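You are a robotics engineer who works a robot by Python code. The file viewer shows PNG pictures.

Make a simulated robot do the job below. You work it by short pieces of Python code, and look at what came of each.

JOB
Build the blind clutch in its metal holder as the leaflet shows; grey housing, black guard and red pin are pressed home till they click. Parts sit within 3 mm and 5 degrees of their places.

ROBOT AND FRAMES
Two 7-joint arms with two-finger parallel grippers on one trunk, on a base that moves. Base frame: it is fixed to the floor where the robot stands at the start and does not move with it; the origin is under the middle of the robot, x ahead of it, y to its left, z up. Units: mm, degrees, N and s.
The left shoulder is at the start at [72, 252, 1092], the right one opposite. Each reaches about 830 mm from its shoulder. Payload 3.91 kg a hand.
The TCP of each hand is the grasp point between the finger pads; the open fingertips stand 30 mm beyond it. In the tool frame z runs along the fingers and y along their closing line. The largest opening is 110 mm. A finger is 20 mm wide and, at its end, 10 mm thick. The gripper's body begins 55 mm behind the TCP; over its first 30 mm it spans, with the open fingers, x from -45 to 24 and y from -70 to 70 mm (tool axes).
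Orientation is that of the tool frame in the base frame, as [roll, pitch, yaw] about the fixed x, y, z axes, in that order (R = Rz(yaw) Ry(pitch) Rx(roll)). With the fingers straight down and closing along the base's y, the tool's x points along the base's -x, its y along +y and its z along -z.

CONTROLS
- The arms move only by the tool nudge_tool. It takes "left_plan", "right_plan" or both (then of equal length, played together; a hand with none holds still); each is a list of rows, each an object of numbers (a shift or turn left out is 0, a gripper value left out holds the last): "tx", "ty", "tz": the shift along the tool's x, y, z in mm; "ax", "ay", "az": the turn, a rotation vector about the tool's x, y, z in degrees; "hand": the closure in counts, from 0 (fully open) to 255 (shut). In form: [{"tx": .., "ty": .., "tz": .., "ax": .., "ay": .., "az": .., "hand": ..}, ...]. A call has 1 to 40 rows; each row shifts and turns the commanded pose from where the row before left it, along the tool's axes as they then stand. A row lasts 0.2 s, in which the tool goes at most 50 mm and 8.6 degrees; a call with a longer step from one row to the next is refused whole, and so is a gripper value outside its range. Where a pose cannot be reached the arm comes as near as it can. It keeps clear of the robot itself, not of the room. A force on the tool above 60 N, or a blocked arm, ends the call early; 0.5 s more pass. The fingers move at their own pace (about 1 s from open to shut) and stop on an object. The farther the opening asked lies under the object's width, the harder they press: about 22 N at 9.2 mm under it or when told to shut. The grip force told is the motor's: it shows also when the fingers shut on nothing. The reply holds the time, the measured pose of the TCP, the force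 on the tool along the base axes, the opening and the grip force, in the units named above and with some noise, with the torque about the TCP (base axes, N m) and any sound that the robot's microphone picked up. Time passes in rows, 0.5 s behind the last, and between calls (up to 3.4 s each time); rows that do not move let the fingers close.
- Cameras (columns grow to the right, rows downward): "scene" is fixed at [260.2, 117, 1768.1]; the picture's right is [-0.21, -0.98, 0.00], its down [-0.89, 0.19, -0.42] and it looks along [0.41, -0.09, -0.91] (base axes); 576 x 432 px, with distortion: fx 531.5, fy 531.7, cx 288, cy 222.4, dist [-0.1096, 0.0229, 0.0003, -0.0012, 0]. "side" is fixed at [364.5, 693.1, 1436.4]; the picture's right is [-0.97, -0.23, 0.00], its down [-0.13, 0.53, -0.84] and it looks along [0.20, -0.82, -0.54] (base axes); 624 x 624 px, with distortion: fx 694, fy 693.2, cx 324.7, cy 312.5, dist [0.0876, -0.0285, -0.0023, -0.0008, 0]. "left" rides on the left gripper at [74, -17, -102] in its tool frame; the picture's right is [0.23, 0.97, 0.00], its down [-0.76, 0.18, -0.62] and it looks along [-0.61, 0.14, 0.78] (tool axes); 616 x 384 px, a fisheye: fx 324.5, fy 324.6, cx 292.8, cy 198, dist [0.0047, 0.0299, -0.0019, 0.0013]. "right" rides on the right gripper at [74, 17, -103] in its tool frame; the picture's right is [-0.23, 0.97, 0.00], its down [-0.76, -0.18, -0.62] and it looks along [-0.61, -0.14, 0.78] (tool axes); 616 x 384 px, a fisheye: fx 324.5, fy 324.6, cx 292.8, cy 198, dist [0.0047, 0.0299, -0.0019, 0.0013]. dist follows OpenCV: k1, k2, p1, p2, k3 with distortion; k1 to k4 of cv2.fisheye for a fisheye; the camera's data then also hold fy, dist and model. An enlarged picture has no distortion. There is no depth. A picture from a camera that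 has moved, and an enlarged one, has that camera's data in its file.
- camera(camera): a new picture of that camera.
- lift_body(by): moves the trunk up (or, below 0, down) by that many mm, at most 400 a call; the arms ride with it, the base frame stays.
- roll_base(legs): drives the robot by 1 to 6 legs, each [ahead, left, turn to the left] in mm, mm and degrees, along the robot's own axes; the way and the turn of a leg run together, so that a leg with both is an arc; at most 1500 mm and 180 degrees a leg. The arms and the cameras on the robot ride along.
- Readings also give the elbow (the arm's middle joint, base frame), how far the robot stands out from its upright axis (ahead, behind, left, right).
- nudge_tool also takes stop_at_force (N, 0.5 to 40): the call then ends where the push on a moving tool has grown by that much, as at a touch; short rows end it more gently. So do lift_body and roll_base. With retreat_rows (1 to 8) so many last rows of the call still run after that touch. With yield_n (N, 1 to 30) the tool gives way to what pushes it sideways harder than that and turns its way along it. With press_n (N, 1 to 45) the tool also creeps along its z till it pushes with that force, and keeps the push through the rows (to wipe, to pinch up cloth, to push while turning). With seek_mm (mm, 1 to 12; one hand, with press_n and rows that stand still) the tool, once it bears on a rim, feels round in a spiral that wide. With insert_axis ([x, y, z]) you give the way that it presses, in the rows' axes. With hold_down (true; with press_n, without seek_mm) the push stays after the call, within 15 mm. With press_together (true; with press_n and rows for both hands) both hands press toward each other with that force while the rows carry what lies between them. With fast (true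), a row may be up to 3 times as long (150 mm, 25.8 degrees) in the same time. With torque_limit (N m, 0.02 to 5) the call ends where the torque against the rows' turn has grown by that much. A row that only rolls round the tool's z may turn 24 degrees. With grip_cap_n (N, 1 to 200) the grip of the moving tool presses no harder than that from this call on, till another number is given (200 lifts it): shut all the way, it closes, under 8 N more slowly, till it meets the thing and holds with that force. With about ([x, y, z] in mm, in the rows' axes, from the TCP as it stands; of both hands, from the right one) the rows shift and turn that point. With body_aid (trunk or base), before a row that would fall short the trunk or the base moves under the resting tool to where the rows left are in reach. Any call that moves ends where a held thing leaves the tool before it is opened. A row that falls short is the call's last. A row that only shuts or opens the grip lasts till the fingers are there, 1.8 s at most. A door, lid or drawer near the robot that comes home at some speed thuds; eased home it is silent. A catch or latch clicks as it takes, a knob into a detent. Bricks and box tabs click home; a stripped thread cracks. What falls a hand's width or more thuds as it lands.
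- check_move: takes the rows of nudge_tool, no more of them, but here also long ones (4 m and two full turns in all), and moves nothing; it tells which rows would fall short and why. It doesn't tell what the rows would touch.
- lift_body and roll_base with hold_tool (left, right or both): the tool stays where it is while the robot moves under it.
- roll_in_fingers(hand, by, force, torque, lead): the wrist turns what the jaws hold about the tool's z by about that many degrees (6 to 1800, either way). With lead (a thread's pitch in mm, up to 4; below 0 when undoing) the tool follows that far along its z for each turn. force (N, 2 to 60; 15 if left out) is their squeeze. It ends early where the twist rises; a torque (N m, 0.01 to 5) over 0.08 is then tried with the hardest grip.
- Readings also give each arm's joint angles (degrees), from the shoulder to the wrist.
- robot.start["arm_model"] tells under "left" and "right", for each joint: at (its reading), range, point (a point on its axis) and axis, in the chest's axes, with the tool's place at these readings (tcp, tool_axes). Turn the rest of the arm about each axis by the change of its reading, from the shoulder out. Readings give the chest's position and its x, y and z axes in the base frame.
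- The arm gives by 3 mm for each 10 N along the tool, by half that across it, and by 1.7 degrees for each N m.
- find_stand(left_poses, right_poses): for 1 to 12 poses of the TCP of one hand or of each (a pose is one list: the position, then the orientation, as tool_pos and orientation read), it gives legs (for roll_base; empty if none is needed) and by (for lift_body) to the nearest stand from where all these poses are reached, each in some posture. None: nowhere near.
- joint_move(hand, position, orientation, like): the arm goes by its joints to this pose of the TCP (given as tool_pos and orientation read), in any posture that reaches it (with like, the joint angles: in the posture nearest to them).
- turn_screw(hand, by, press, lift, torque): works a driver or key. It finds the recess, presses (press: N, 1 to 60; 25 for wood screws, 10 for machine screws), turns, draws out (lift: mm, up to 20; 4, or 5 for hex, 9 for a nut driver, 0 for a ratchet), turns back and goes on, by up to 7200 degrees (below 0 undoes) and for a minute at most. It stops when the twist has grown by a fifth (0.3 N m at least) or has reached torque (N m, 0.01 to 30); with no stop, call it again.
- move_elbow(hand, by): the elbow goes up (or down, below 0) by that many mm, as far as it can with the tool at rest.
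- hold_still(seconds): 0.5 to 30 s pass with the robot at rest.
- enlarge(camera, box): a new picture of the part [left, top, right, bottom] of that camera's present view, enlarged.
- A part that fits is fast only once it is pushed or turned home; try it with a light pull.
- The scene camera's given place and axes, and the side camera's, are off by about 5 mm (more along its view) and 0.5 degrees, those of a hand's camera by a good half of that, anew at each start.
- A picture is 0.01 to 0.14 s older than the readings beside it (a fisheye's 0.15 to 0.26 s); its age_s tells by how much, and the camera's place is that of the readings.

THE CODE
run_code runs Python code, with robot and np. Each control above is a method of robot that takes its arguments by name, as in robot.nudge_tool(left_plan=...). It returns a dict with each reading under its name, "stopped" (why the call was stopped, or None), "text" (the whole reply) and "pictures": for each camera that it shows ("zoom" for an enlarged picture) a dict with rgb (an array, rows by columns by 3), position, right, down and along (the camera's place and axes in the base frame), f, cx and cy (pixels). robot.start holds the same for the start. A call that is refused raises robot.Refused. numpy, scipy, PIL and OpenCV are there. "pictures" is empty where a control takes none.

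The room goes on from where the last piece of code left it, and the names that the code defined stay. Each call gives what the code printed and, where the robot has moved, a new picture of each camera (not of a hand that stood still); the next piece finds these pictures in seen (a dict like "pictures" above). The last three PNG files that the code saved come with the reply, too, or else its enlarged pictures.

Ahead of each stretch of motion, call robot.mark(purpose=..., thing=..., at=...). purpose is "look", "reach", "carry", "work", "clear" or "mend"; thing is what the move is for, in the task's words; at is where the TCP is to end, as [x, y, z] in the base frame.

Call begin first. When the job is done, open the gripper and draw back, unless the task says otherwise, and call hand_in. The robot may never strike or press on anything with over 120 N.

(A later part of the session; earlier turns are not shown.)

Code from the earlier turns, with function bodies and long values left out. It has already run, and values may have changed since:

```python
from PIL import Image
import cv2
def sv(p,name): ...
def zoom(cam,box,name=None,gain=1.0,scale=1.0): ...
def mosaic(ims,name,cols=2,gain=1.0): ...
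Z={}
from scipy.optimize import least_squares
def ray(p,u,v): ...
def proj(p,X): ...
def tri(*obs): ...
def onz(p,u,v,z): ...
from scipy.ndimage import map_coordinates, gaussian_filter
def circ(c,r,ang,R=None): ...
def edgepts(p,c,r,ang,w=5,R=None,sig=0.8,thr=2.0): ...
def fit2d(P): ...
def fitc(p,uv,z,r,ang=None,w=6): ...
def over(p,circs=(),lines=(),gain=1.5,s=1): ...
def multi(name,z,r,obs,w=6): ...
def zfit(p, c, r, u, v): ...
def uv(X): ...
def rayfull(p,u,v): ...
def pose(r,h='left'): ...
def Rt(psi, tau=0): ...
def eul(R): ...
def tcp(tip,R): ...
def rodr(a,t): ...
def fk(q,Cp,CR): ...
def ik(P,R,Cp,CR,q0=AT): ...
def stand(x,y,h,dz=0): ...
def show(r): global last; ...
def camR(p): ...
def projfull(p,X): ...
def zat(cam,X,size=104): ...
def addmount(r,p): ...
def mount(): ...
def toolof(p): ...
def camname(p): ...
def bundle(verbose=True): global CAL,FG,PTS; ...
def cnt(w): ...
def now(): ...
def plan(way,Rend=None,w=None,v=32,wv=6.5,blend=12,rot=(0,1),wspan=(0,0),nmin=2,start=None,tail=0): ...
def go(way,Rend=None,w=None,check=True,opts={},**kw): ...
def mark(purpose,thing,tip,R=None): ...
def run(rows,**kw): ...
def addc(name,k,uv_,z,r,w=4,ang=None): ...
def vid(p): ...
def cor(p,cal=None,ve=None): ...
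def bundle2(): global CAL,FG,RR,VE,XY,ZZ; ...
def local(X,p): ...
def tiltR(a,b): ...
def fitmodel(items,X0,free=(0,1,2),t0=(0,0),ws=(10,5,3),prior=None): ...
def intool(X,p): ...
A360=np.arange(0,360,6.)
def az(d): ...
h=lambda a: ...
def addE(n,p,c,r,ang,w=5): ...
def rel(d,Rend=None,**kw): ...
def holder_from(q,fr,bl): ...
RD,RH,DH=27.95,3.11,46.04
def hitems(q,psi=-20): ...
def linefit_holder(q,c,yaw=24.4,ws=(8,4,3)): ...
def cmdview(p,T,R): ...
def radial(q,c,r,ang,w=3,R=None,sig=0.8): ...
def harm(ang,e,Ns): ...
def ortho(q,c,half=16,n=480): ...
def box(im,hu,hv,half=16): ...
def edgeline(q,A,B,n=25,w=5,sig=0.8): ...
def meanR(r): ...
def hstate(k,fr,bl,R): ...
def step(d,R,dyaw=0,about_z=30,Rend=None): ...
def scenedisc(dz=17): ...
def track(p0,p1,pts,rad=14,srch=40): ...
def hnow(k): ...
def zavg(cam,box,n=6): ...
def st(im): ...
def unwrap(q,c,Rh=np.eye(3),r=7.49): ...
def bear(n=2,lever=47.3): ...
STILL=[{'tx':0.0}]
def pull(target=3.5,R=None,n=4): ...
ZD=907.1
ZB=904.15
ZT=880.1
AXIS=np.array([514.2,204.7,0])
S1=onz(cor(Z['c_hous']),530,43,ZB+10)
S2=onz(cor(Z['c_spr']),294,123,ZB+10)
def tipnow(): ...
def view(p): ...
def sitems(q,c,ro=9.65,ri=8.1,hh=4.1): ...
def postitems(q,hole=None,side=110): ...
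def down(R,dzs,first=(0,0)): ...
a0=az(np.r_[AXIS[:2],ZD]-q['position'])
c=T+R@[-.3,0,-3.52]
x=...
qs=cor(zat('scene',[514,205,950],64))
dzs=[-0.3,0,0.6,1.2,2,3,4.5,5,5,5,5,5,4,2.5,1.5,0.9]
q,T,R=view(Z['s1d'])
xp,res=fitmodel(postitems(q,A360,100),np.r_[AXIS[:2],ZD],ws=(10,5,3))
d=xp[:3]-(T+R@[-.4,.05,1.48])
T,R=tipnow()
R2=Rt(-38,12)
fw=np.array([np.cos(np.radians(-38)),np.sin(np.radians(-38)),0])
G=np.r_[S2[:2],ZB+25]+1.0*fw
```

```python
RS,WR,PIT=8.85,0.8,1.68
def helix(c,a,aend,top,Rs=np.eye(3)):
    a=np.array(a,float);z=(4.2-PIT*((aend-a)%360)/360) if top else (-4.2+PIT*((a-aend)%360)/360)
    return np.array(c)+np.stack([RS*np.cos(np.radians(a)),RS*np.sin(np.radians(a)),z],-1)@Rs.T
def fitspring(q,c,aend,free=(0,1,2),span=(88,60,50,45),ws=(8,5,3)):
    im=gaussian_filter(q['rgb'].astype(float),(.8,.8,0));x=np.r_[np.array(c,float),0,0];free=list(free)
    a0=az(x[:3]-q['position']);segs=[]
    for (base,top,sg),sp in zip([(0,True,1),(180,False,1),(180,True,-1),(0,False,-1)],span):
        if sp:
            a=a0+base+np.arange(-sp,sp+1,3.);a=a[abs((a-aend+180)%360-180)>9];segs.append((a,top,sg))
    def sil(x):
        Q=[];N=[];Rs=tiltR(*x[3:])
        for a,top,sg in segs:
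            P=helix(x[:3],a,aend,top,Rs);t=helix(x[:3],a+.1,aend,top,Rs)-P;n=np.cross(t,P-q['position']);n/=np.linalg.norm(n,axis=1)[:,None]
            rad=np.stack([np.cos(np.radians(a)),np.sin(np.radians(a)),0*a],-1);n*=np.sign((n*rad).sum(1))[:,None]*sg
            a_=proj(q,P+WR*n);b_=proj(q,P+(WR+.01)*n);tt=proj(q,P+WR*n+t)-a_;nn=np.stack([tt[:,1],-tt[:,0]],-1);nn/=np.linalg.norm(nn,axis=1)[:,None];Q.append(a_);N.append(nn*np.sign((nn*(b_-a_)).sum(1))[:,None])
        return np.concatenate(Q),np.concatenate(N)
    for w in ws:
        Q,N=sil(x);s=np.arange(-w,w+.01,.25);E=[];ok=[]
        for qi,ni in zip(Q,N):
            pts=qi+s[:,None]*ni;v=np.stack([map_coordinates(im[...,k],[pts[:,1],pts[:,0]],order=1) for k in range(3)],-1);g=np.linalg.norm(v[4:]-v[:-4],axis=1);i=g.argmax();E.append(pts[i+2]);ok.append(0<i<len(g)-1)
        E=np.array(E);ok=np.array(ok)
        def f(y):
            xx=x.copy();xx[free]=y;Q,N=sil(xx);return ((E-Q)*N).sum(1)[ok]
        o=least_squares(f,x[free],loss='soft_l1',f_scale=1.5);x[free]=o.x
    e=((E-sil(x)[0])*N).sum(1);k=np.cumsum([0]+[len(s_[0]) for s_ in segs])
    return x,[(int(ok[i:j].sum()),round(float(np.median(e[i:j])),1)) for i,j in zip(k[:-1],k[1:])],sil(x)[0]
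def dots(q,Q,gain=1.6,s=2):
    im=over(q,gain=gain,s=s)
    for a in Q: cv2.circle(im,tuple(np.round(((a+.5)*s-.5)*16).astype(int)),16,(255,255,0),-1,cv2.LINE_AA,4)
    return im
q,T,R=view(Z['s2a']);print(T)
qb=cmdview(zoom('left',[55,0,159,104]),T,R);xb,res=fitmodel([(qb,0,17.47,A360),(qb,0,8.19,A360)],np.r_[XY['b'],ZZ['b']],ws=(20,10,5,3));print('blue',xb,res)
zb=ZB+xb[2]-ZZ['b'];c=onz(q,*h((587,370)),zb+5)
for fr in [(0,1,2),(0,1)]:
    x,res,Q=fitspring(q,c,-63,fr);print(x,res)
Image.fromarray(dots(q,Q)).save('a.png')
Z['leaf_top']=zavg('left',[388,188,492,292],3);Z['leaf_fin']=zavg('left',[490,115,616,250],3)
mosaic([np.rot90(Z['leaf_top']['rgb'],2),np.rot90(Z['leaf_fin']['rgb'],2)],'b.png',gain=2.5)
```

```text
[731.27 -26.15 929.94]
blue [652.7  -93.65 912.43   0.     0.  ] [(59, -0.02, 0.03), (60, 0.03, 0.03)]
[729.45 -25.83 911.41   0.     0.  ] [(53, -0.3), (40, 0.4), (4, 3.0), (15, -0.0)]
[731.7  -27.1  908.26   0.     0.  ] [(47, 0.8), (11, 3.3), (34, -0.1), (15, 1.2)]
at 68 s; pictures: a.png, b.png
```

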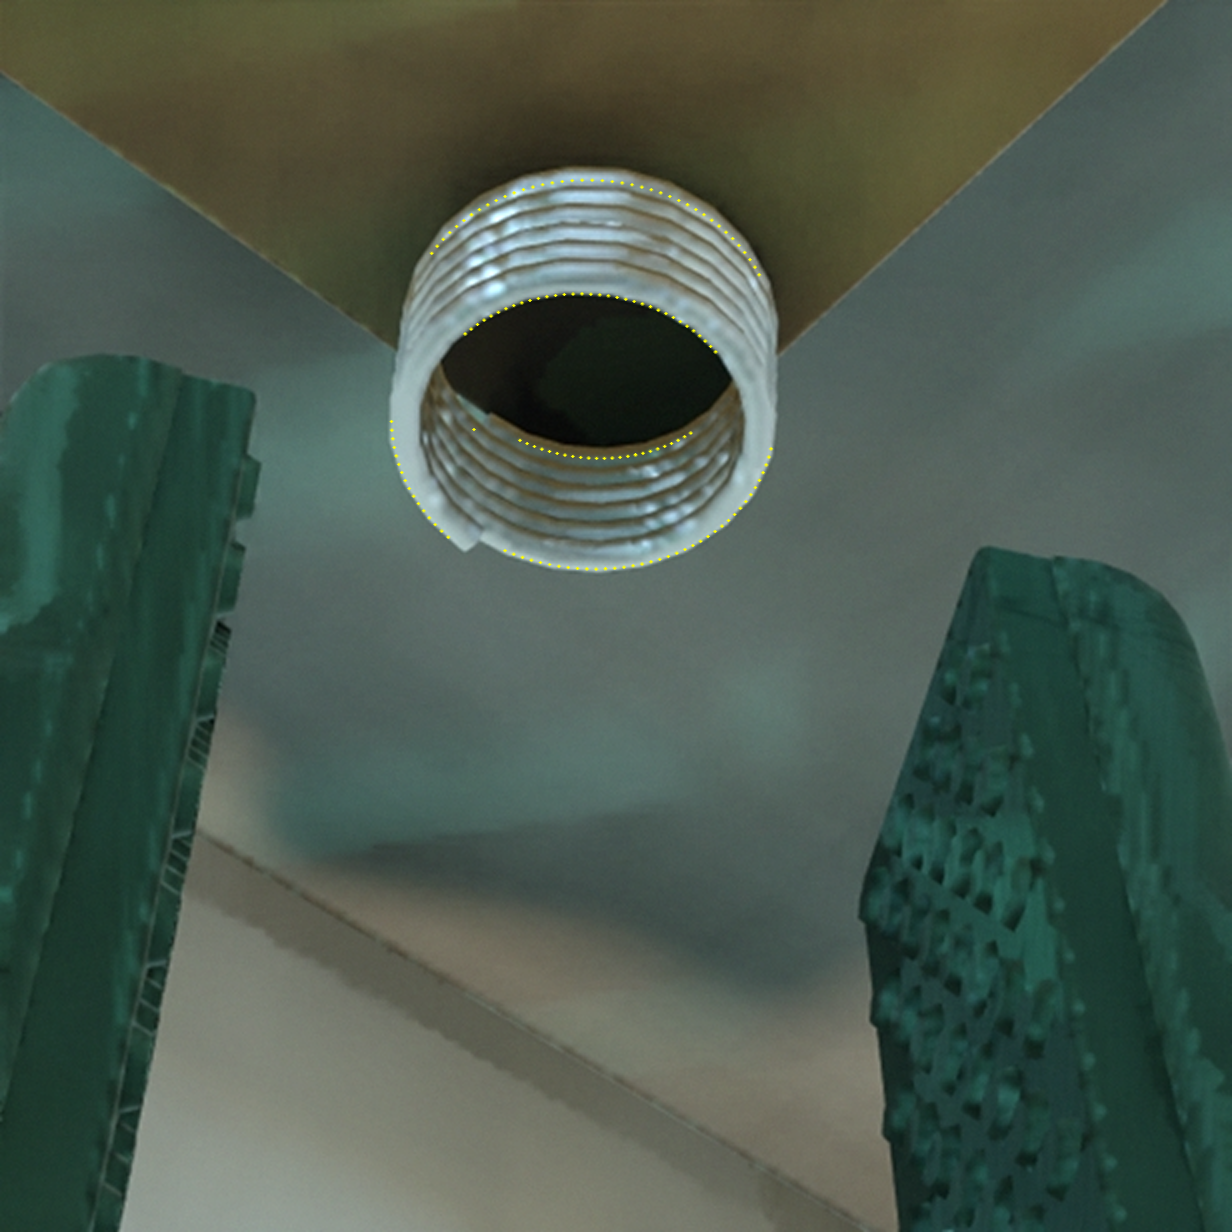

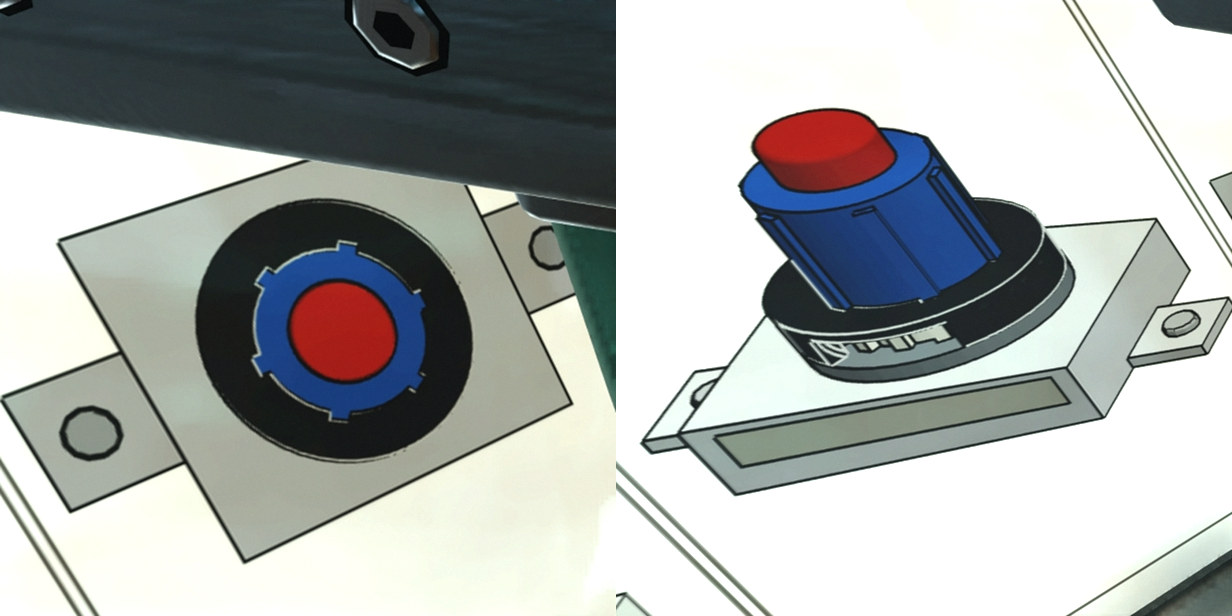

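```python
HH,PIT=4.72,1.57
def helix(c,a,aend,top,Rs=np.eye(3)):
    a=np.array(a,float);z=(HH-PIT*((aend-a)%360)/360) if top else (-HH+PIT*((a-aend)%360)/360)
    return np.array(c)+np.stack([RS*np.cos(np.radians(a)),RS*np.sin(np.radians(a)),z],-1)@Rs.T
c=onz(q,*h((587,370)),zb+5.5)
for fr in [(0,1,2),(0,1)]:
    x,res,Q=fitspring(q,c,-63,fr);print(x,res)
a=dots(q,Q,s=1);X2=x[:3].copy()
qs=cor(Z['s_set']);x,res,Q=fitspring(qs,[514.29,205.12,907.43+5.5],100,(0,1,2),span=(0,88,70,0),ws=(4,3,2));print(x,res);b=dots(qs,Q,s=1)
# height of the springs as they stood on the block, from side and scene
qs=cor(Z['s_spr']);qc=cor(Z['c_spr'])
for c0,ae in [(S1,100),(S2,-63)]:
    oo=[]
    for qq in (qs,qc):
        x,res,Q=fitspring(qq,np.r_[c0[:2],ZB+5.5],ae,(0,1),ws=(4,3,2));oo.append((qq,*proj(qq,x[:3])[0]));print(x,res)
    print(tri(*oo))
mosaic([a,b],'a.png')
```

```text
[731.46 -26.99 908.16   0.     0.  ] [(53, -0.0), (41, -0.2), (34, -0.5), (25, -0.5)]
[731.07 -26.77 908.76   0.     0.  ] [(53, -0.4), (38, -0.8), (34, -0.4), (25, -0.3)]
[523.51 173.15 878.35   0.     0.  ] [(29, -1.1), (38, -0.3)]
[699.38   1.25 909.65   0.     0.  ] [(53, -0.4), (19, -1.4), (28, -0.4), (24, -0.4)]
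[699.39   1.33 909.65   0.     0.  ] [(55, -0.6), (31, -0.9), (34, -0.3), (31, -0.4)]
(array([699.38,   1.34, 909.72]), array([0., 0.]))
[730.19 -26.3  909.65   0.     0.  ] [(52, -0.3), (32, -1.0), (34, -0.5), (19, -0.2)]
[730.15 -26.25 909.65   0.     0.  ] [(44, -0.8), (40, -0.7), (34, -0.5), (28, -0.2)]
(array([730.2 , -26.25, 909.69]), array([0.02, 0.02]))
at 68 s; pictures: a.png
```

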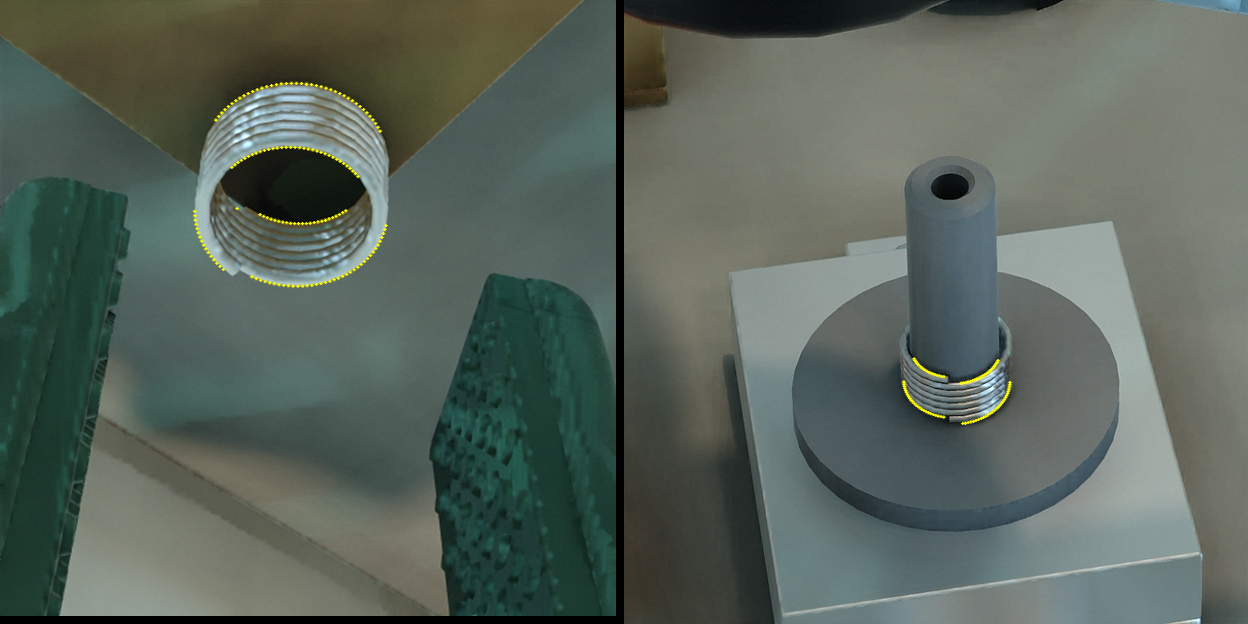

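```python
G=np.array([731.2,-26.85,906.5])+1.0*fw
mark("reach","second spring",G,R2)
rows=plan([G+[0,0,10],G],v=8,blend=4,start=(T,R))+[{'hand':cnt(11.5)}]+STILL
r=run(rows,stop_at_force=8)
Z['s2b']=zoom('left',[235,95,355,215]);q,T,R=view(Z['s2b'])
x,res,Q=fitspring(q,T-fw+[0,0,2.1],-63,(0,1,2),span=(60,50,50,45),ws=(14,8,5,3));SP=R.T@(x[:3]-T);print(x,res,SP,x[:3]-T)
Image.fromarray(dots(q,Q)).save('a.png')
```

```text
stopped: None | t 70.2 | tcp [724.6, -24.9, 935.7] [179.9, 11.9, 141.9] | tip [729.5  -28.68 906.34] | F [-0.4, 0.0, -0.4] [-0.02, -0.02, 0.07] | w 18.7 15.3 | q [120.6, 29.9, -85.5, 71.4, -96.0, 83.7, -156.6]
  >> left joints allow a turn about the tool's z of: [10.0, -330.0]
   tip(cam) [729.73 -26.87 905.79] [179.82  11.74 141.75]
[729.22 -27.58 908.61   0.     0.  ] [(33, 0.0), (34, -0.1), (34, -0.2), (25, -0.3)] [-0.11 -0.09 -2.58] [-0.39  0.19  2.55]
at 70 s; pictures: scene, left, side, a.png
```

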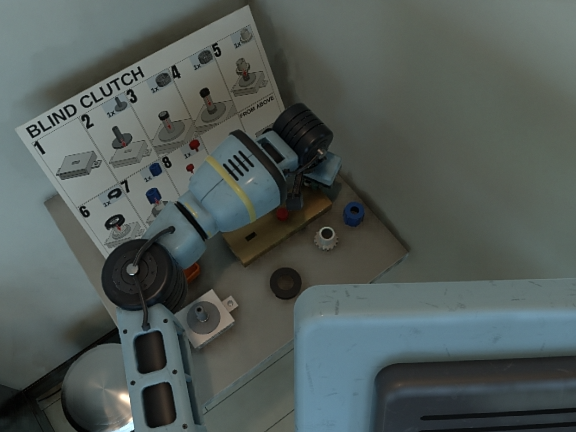

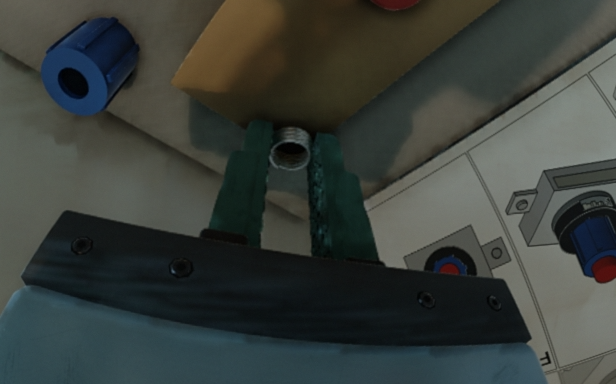

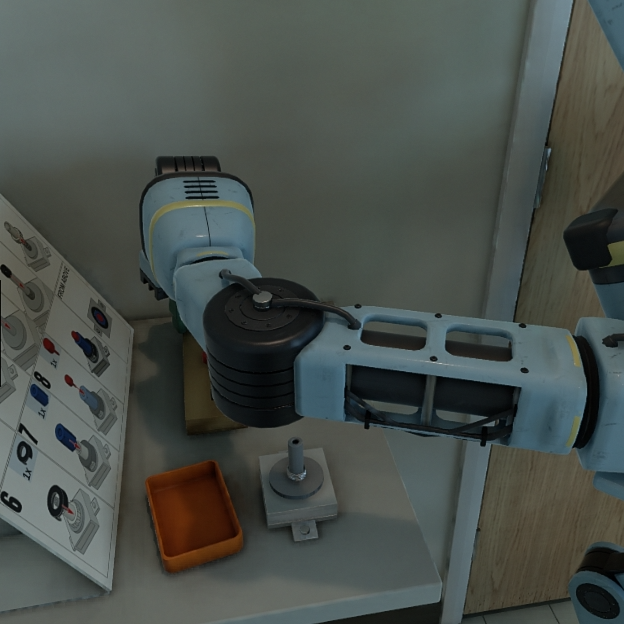

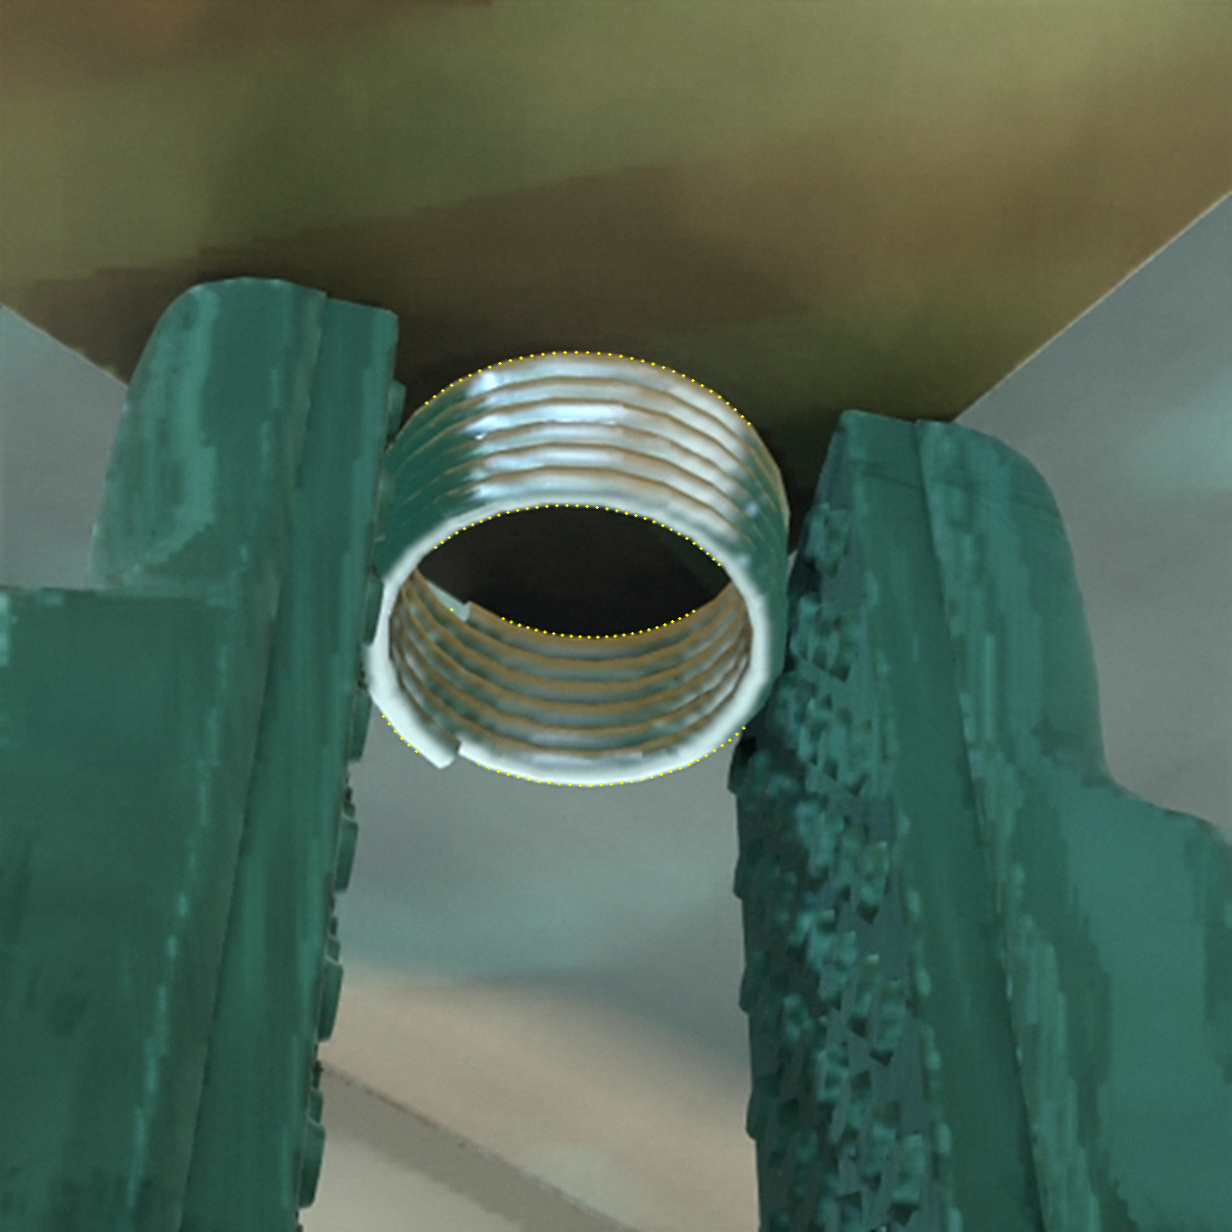

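```python
G=np.r_[AXIS[:2],954.4+3.5+5.5]-R@SP
way=[T+[0,0,40],np.r_[G[:2]+(T-G)[:2]*0.2,984],np.r_[G[:2],984],G]
print(robot.check_move(left_plan=plan(way+[G-[0,0,42]],R,start=(T,R)))['text'])
mark("carry","second spring",G,R)
r=go(way,R,start=(T,R),v=36,blend=12,tail=4)
Z['s2c']=zoom('left',[215,15,385,195]);q,T,R=view(Z['s2c'])
xp,res=fitmodel(postitems(q),np.r_[AXIS[:2],ZD],ws=(12,6,3));print(xp,res)
qz=view(zoom('left',[235,95,355,215]))[0]
x,res,Q=fitspring(qz,T+R@SP,-63,(0,1,2),span=(60,50,50,45),ws=(4,3));print(x,res,R.T@(x[:3]-T));print('offset',xp[:3]-x[:3])
mosaic([over(q,[(xp[:3],RD),(xp[:3]+[0,0,DH],RH),(xp[:3]+[0,0,DH],7.49)],gain=1.8),dots(qz,Q,s=1)],'a.png')
```

```text
every row is in reach
check: 18 rows; every row is in reach
stopped: None | t 73.9 | tcp [509.3, 208.6, 988.5] [179.9, 11.9, 141.9] | tip [514.2  204.82 959.14] | F [-0.2, 0.5, -0.1] [0.02, -0.03, 0.0] | w 18.7 15.5 | q [124.5, 83.3, -76.2, 135.0, -83.7, 92.5, -145.7]
  >> left joints allow a turn about the tool's z of: [20.0, -310.0]
   tip(cam) [514.86 206.47 960.7 ] [179.77  11.84 141.73]
[514.09 204.77 906.45   0.     0.  ] [(31, -0.0, 0.04), (28, 0.01, 0.04)]
[514.28 205.79 962.36   0.     0.  ] [(25, -0.2), (33, -0.3), (34, -0.8), (25, -0.6)] [-0.23 -0.03 -2.45]
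offset [ -0.2   -1.01 -55.91]
at 74 s; pictures: scene, left, side, a.png
```

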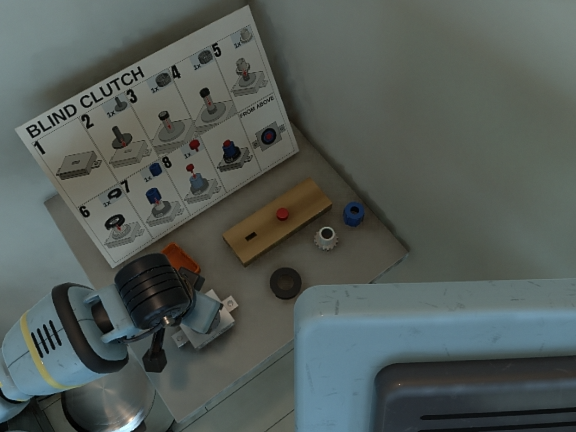

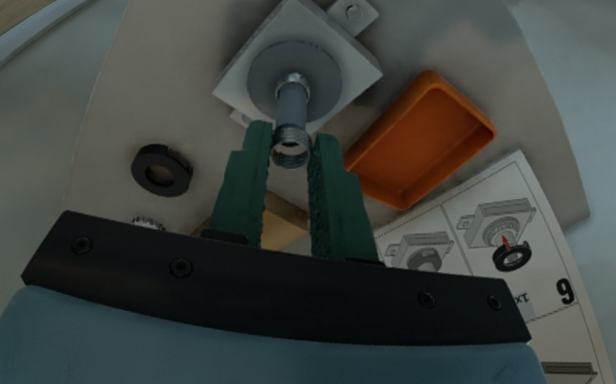

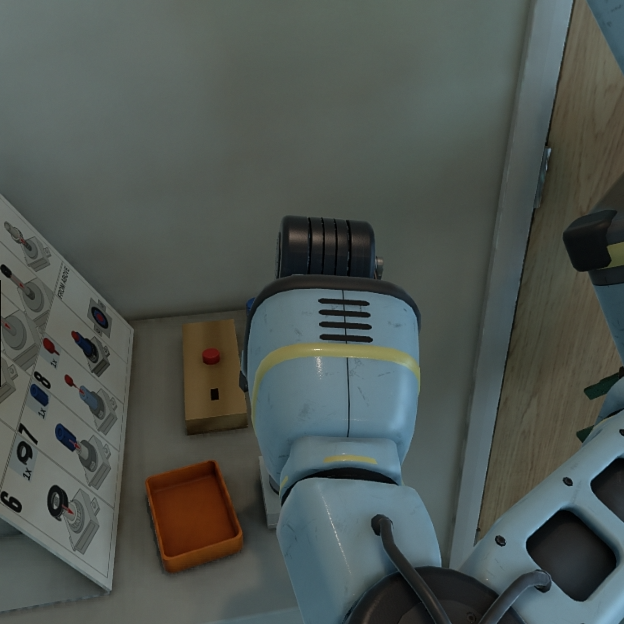

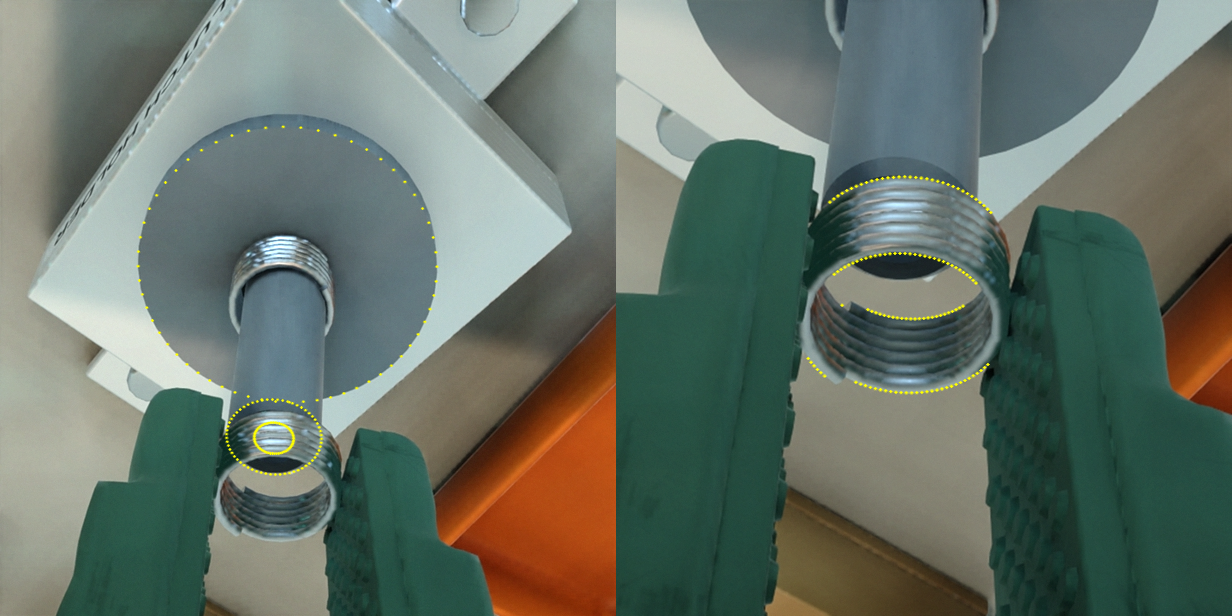

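```python
def spr_off(aend=-63,box=[215,15,385,195]):
    q,T,R=view(zoom('left',box));xp,res=fitmodel(postitems(q,None,100),np.r_[AXIS[:2],ZD],ws=(12,6,3));print(xp,res)
    qz=view(zoom('left',[235,95,355,215]))[0]
    x,res,Q=fitspring(qz,T+R@SP,aend,(0,1),span=(60,50,50,0),ws=(4,3));print(x,res,R.T@(x[:3]-T));print('offset',xp[:3]-x[:3])
    mosaic([over(q,[(xp[:3],RD),(xp[:3]+[0,0,DH],RH),(xp[:3]+[0,0,DH],7.49)],gain=1.8),dots(qz,Q,s=1)],'a.png')
    return xp[:3]-x[:3],T,R
mark("carry","second spring",[514.5,204.5,921],R)
r=run(down(R,[1.0,1.2],(-0.2,-0.9))+STILL*3)
d,T,R=spr_off()
if np.hypot(d[0],d[1])<0.7:
    tot=-d[2]-16.5-0.2;dzs=np.array([0.4,1,1.2,1.5,2,3,4.5,5,5,5,4,2.5,1.4,0.7]);dzs[5:11]*=(tot-dzs.sum()+dzs[5:11].sum())/dzs[5:11].sum()
    r=run(down(R,dzs,0.7*d[:2])+STILL*2,stop_at_force=4)
    Z['s2d']=zoom('left',[205,45,385,225],'b.png',gain=1.8,scale=2)
```

```text
stopped: None | t 75.0 | tcp [510.4, 207.8, 987.1] [179.9, 11.9, 141.9] | tip [515.3  204.02 957.74] | F [0.1, 0.5, 1.1] [0.01, -0.02, -0.01] | w 18.7 15.7 | q [124.2, 83.1, -76.4, 135.2, -84.1, 92.2, -145.5]
  >> left joints allow a turn about the tool's z of: [20.0, -310.0]
   tip(cam) [514.04 205.08 958.65] [179.94  11.85 141.76]
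[514.24 205.04 907.03   0.     0.  ] [(31, -0.0, 0.03), (20, -0.0, 0.02)]
[514.32 204.75 960.74   0.     0.  ] [(26, -0.3), (28, -1.4), (34, -0.5)] [-0.14 -0.06 -2.57]
offset [ -0.08   0.3  -53.71]
stopped: None | t 78.4 | tcp [510.0, 207.0, 949.2] [179.9, 11.9, 141.9] | tip [514.9  203.22 919.84] | F [1.1, -0.1, -0.2] [0.01, 0.0, 0.01] | w 18.7 15.7 | q [119.1, 84.4, -79.1, 136.7, -89.9, 86.9, -145.5]
  >> left joints allow a turn about the tool's z of: [20.0, -310.0]
   tip(cam) [515.51 202.96 919.84] [179.91  11.84 141.69]
at 78 s; pictures: scene, left, side, a.png, b.png
```

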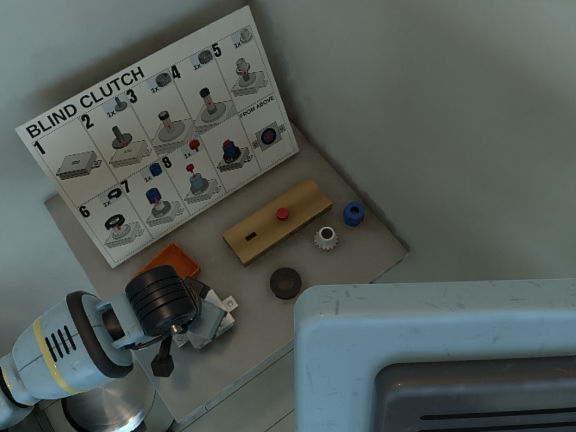

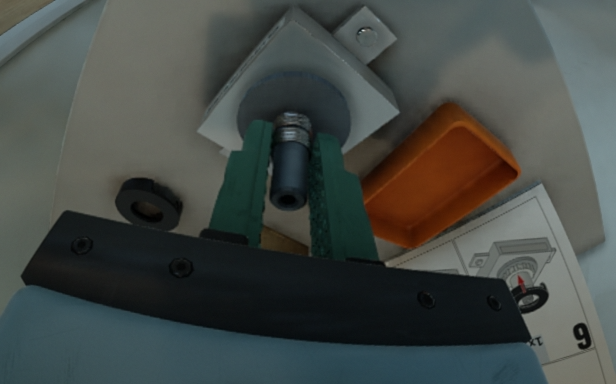

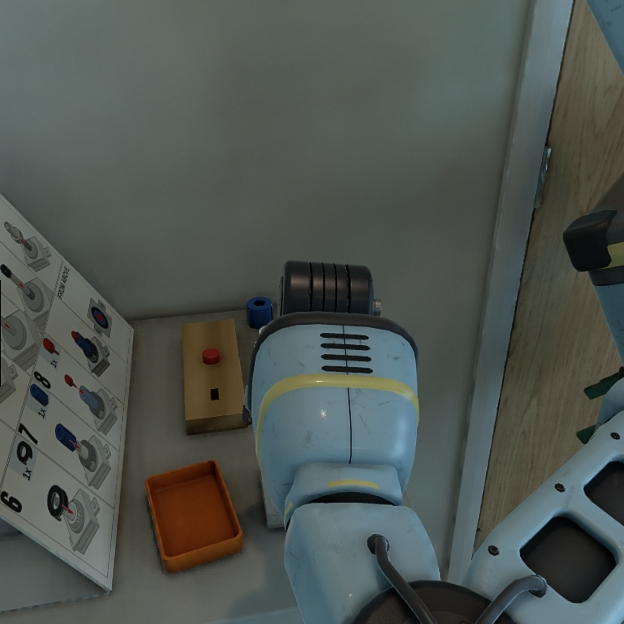

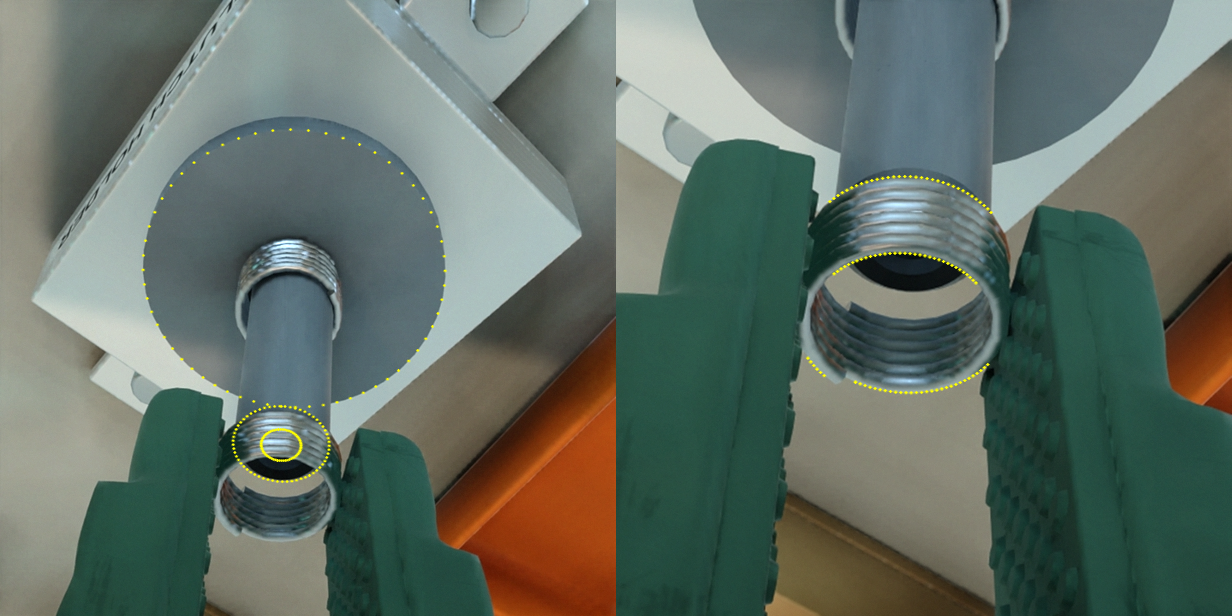

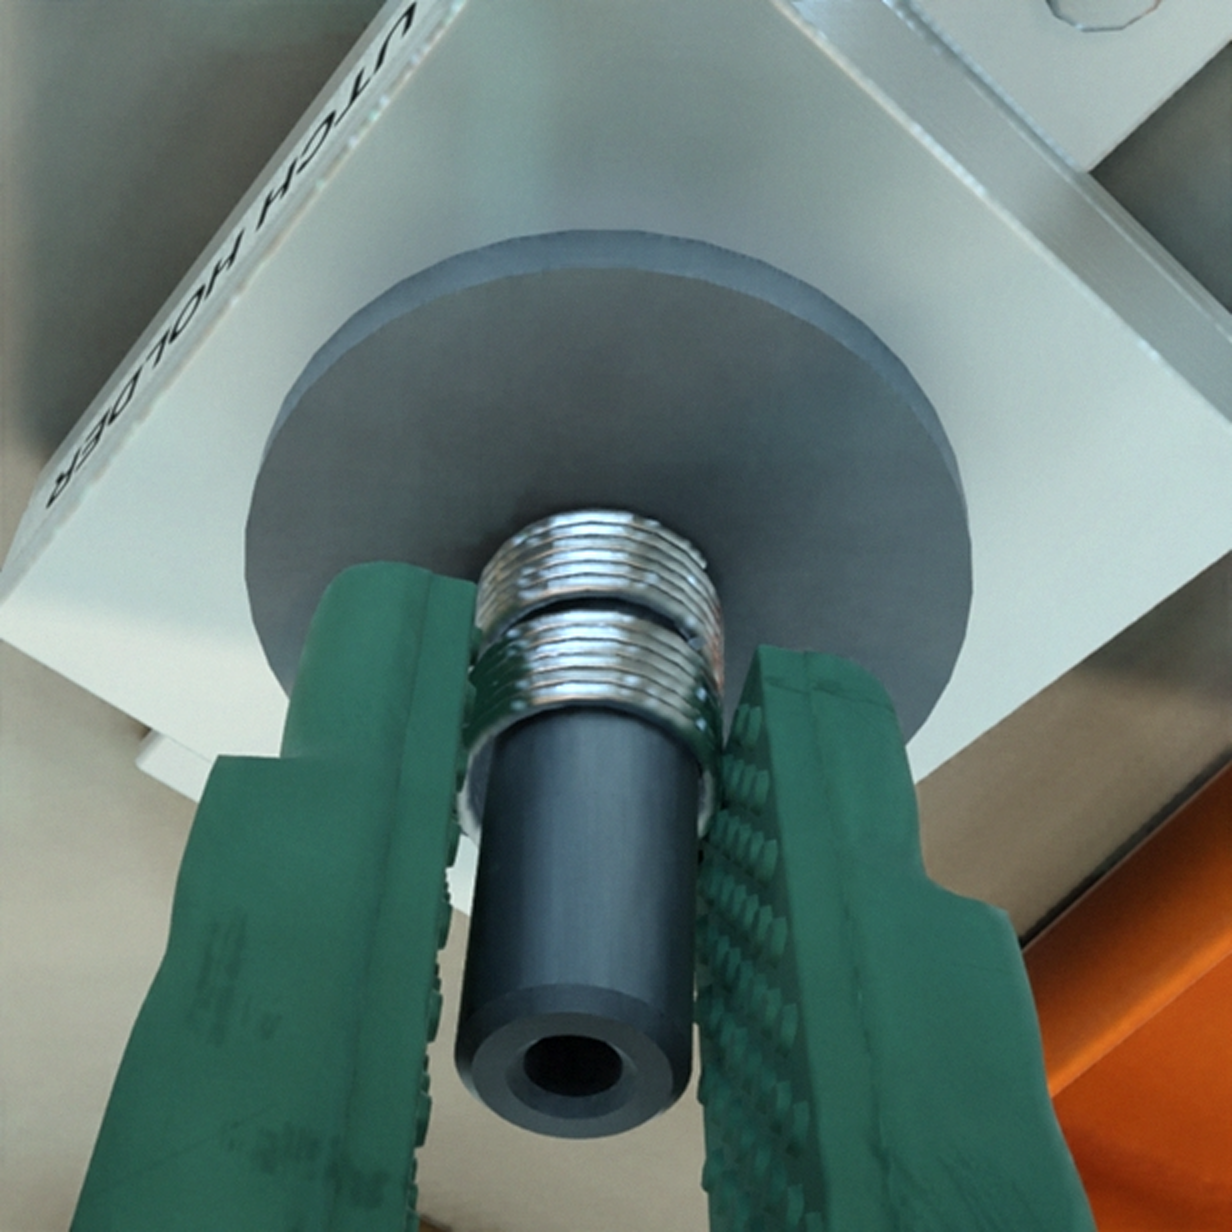

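```python
q,T,R=view(Z['s2d']);xp,res=fitmodel(postitems(q,A360,100),np.r_[AXIS[:2],ZD],ws=(12,6,3));print(xp,res)
qz=view(zoom('left',[235,95,355,215]))[0];x,res,Q=fitspring(qz,T+R@SP,-63,(0,1),span=(0,45,70,0),ws=(4,3));print(x,res)
d=xp[:3]+[0,0,16.5]-x[:3];print(d)
mark("carry","second spring",T+d,R)
r=run([step([np.clip(d[0],-.6,.6)*.8,np.clip(d[1],-.6,.6)*.8,np.clip(d[2],-1,0)],R)]+STILL)
mark("clear","second spring",T+[0,0,45],R)
r=run([{'hand':cnt(42)}])
T,R=tipnow()
G=np.r_[XY['w'],ZZ['w']+10]
mark("reach","white gear",G)
r=go([T+[0,0,56],np.r_[G[:2],ZB+55],G],Rt(-29),start=(T,R),v=36,blend=15,tail=3,rot=(0.18,0.8))
Z['wa']=zoom('left',[220,60,370,210],'a.png',gain=1.5,scale=2)
Z['s_set']=zat('side',[514,205,925]);Z['c_set']=zat('scene',[514,205,925],96);mosaic([Z['s_set']['rgb'],Z['c_set']['rgb']],'b.png',gain=1.7)
```

```text
[514.49 204.03 906.47   0.     0.  ] [(31, -0.0, 0.03), (20, -0.04, 0.04), (60, -0.0, 0.04)]
[514.84 203.07 922.39   0.     0.  ] [(29, -0.4), (45, -0.1)]
[-0.34  0.96  0.58]
stopped: None | t 78.9 | tcp [510.0, 207.0, 949.2] [179.9, 11.9, 141.9] | tip [514.9  203.22 919.84] | F [0.4, -0.7, 0.3] [0.04, -0.03, -0.01] | w 18.7 16.0 | q [119.1, 84.4, -79.1, 136.7, -89.9, 86.9, -145.5]
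  >> left joints allow a turn about the tool's z of: [20.0, -310.0]
   tip(cam) [515.5  203.07 919.82] [179.91  11.83 141.7 ]
stopped: None | t 79.5 | tcp [510.0, 207.0, 949.2] [179.9, 11.9, 141.9] | tip [514.9  203.22 919.84] | F [-0.4, -0.7, -0.1] [0.02, 0.01, 0.0] | w 41.8 0.1 | q [119.1, 84.4, -79.1, 136.7, -89.9, 86.9, -145.5]
  >> left joints allow a turn about the tool's z of: [20.0, -310.0]
   tip(cam) [515.41 203.07 919.83] [179.92  11.83 141.71]
check: 17 rows; every row is in reach
stopped: None | t 83.0 | tcp [621.0, -32.3, 952.8] [179.9, 0.3, 151.0] | tip [621.16 -32.33 922.8 ] | F [0.4, -1.1, -0.2] [0.03, 0.03, -0.01] | w 41.8 0.2 | q [124.3, 30.9, -87.4, 87.8, -87.1, 94.6, -131.8]
  >> left joints allow a turn about the tool's z of: [40.0, -300.0]
   tip(cam) [620.17 -31.92 922.05] [179.92   0.2  151.02]
at 83 s; pictures: scene, left, side, a.png, b.png
```

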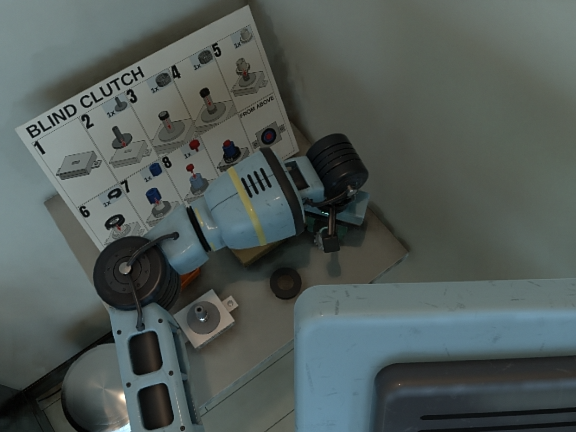

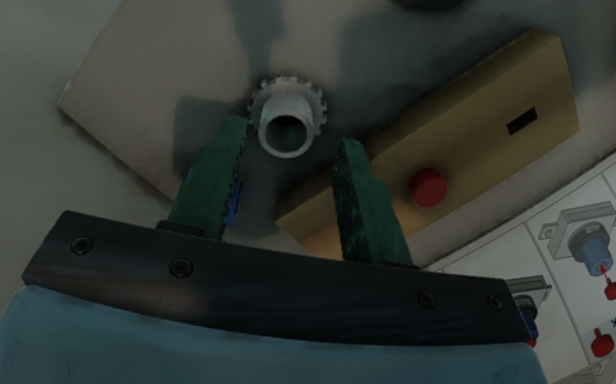

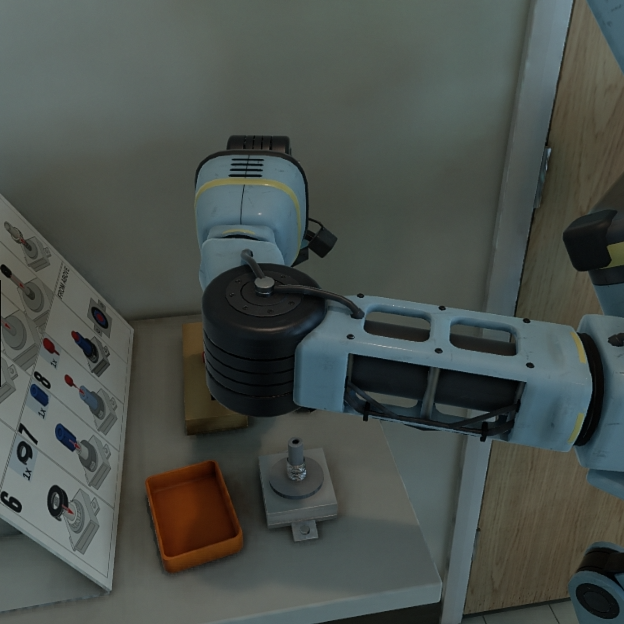

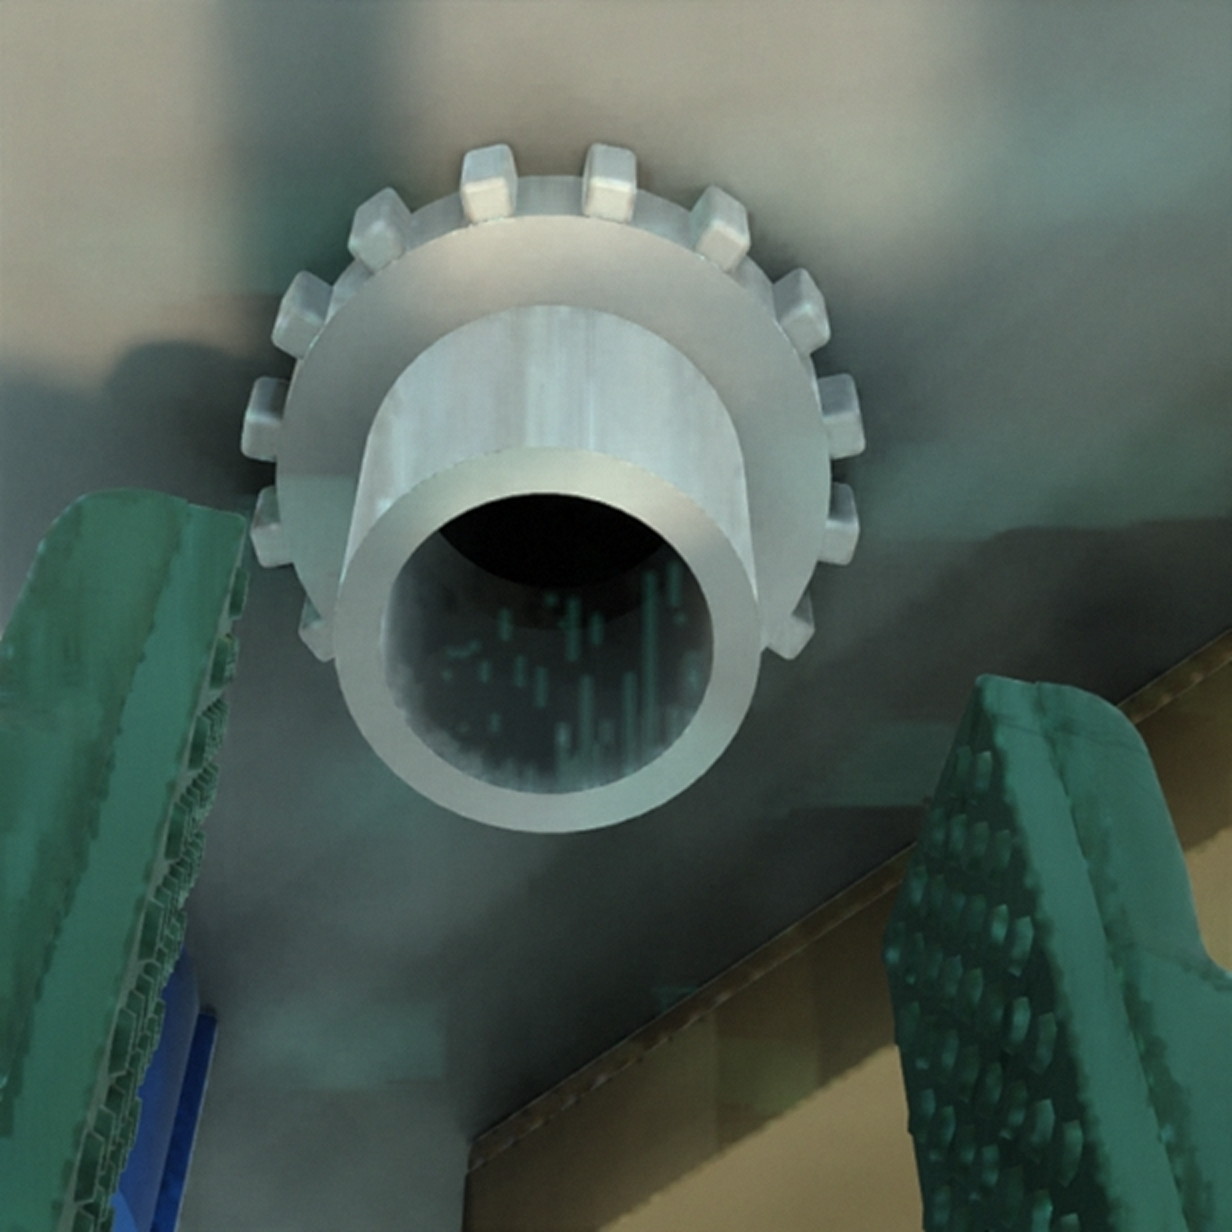

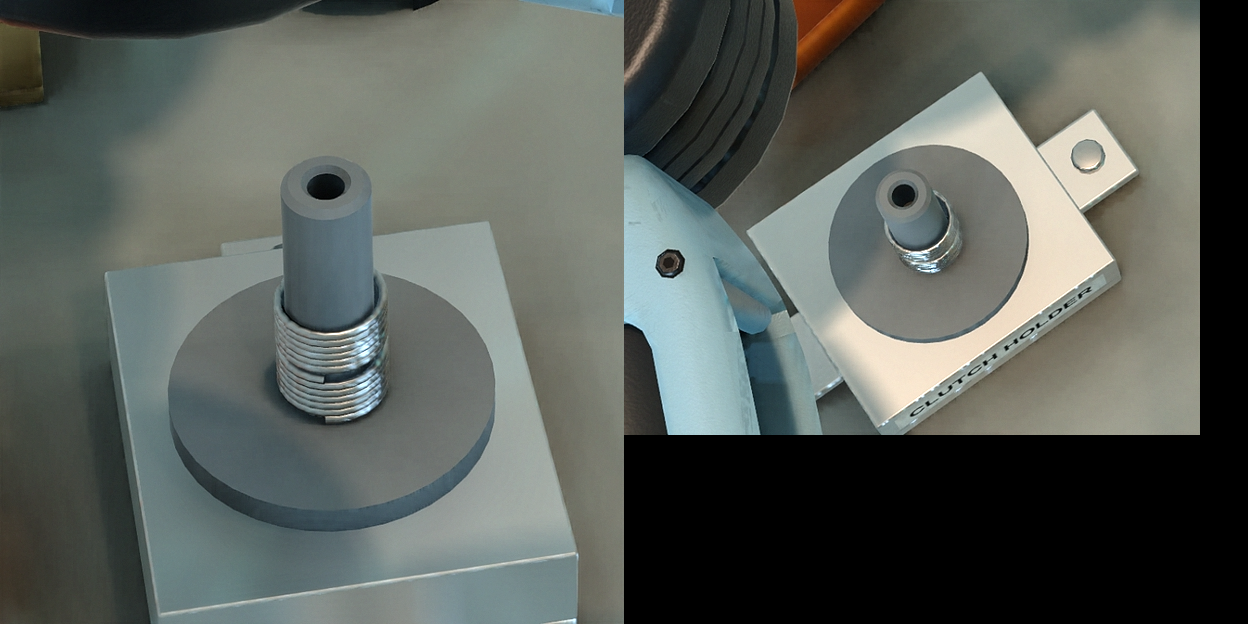

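```python
POST=np.array([514.29,205.12,907.43])
qs=cor(Z['s_set']);qc=cor(Z['c_set']);ims=[]
for dz,ae,sp in [(5.5,100,(0,88,0,0)),(16.5,-63,(0,0,75,0))]:
    for qq in (qs,qc):
        x,res,Q=fitspring(qq,POST+[0,0,dz],ae,(0,1),span=sp,ws=(3,2,2));print(dz,x[:3]-POST,res)
        c0=((proj(qq,POST+[0,0,15])[0]+.5)*3).astype(int);ims.append(dots(qq,Q,s=3)[c0[1]-280:c0[1]+280,c0[0]-220:c0[0]+220])
mosaic(ims,'b.png',cols=4)
q,T,R=view(Z['wa'])
xg,res=fitmodel([(q,0,13.49,A360),(q,0,10.48,A360)],onz(q,*h((548,640)),ZZ['w']),ws=(10,5,3));print(xg,res,T)
zf=zfit(q,xg[:3],13.49,*h((552,305)))[2];print('flange top',zf-xg[2]);rf=np.linalg.norm((onz(q,*h((553,214)),zf)-xg[:3])[:2]);print(rf,np.linalg.norm((onz(q,*h((276,480)),zf)-xg[:3])[:2]),'bottom',zfit(q,xg[:3],rf,*h((552,176)))[2]-xg[2])
for a in [(487,190),(610,188),(720,235),(376,236),(808,322),(295,325),(845,432),(260,434)]:
    d=onz(q,*h(a),zf-.3)-xg[:3];print(round(az(d),1),round((az(d)+65.6)%20,1),round(np.hypot(*d[:2]),1))
WF,WR_=zf-xg[2],rf
Image.fromarray(over(q,[(xg[:3],13.49),(xg[:3],10.48),(xg[:3]+[0,0,WF],WR_)],s=2)).save('a.png')
```

```text
5.5 [ 0.18 -0.3   5.5 ] [(28, -0.4)]
5.5 [ 0.05 -0.33  5.5 ] [(48, -0.3)]
16.5 [-0.45 -0.01 16.5 ] [(48, -0.0)]
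16.5 [-0.7  -0.54 16.5 ] [(47, -0.1)]
[619.51 -34.36 911.81   0.     0.  ] [(60, -0.0, 0.03), (59, 0.03, 0.03)] [620.66 -32.13 922.43]
flange top -23.01622481265133
19.505665776857168 19.450749510181826 bottom -30.68088108695281
175.1 0.7 21.3
153.5 19.1 21.4
132.2 17.8 21.2
-163.4 2.2 21.3
109.3 14.9 21.2
-140.7 4.9 21.0
86.6 12.2 20.8
-117.9 7.7 20.8
at 83 s; pictures: b.png, a.png
```

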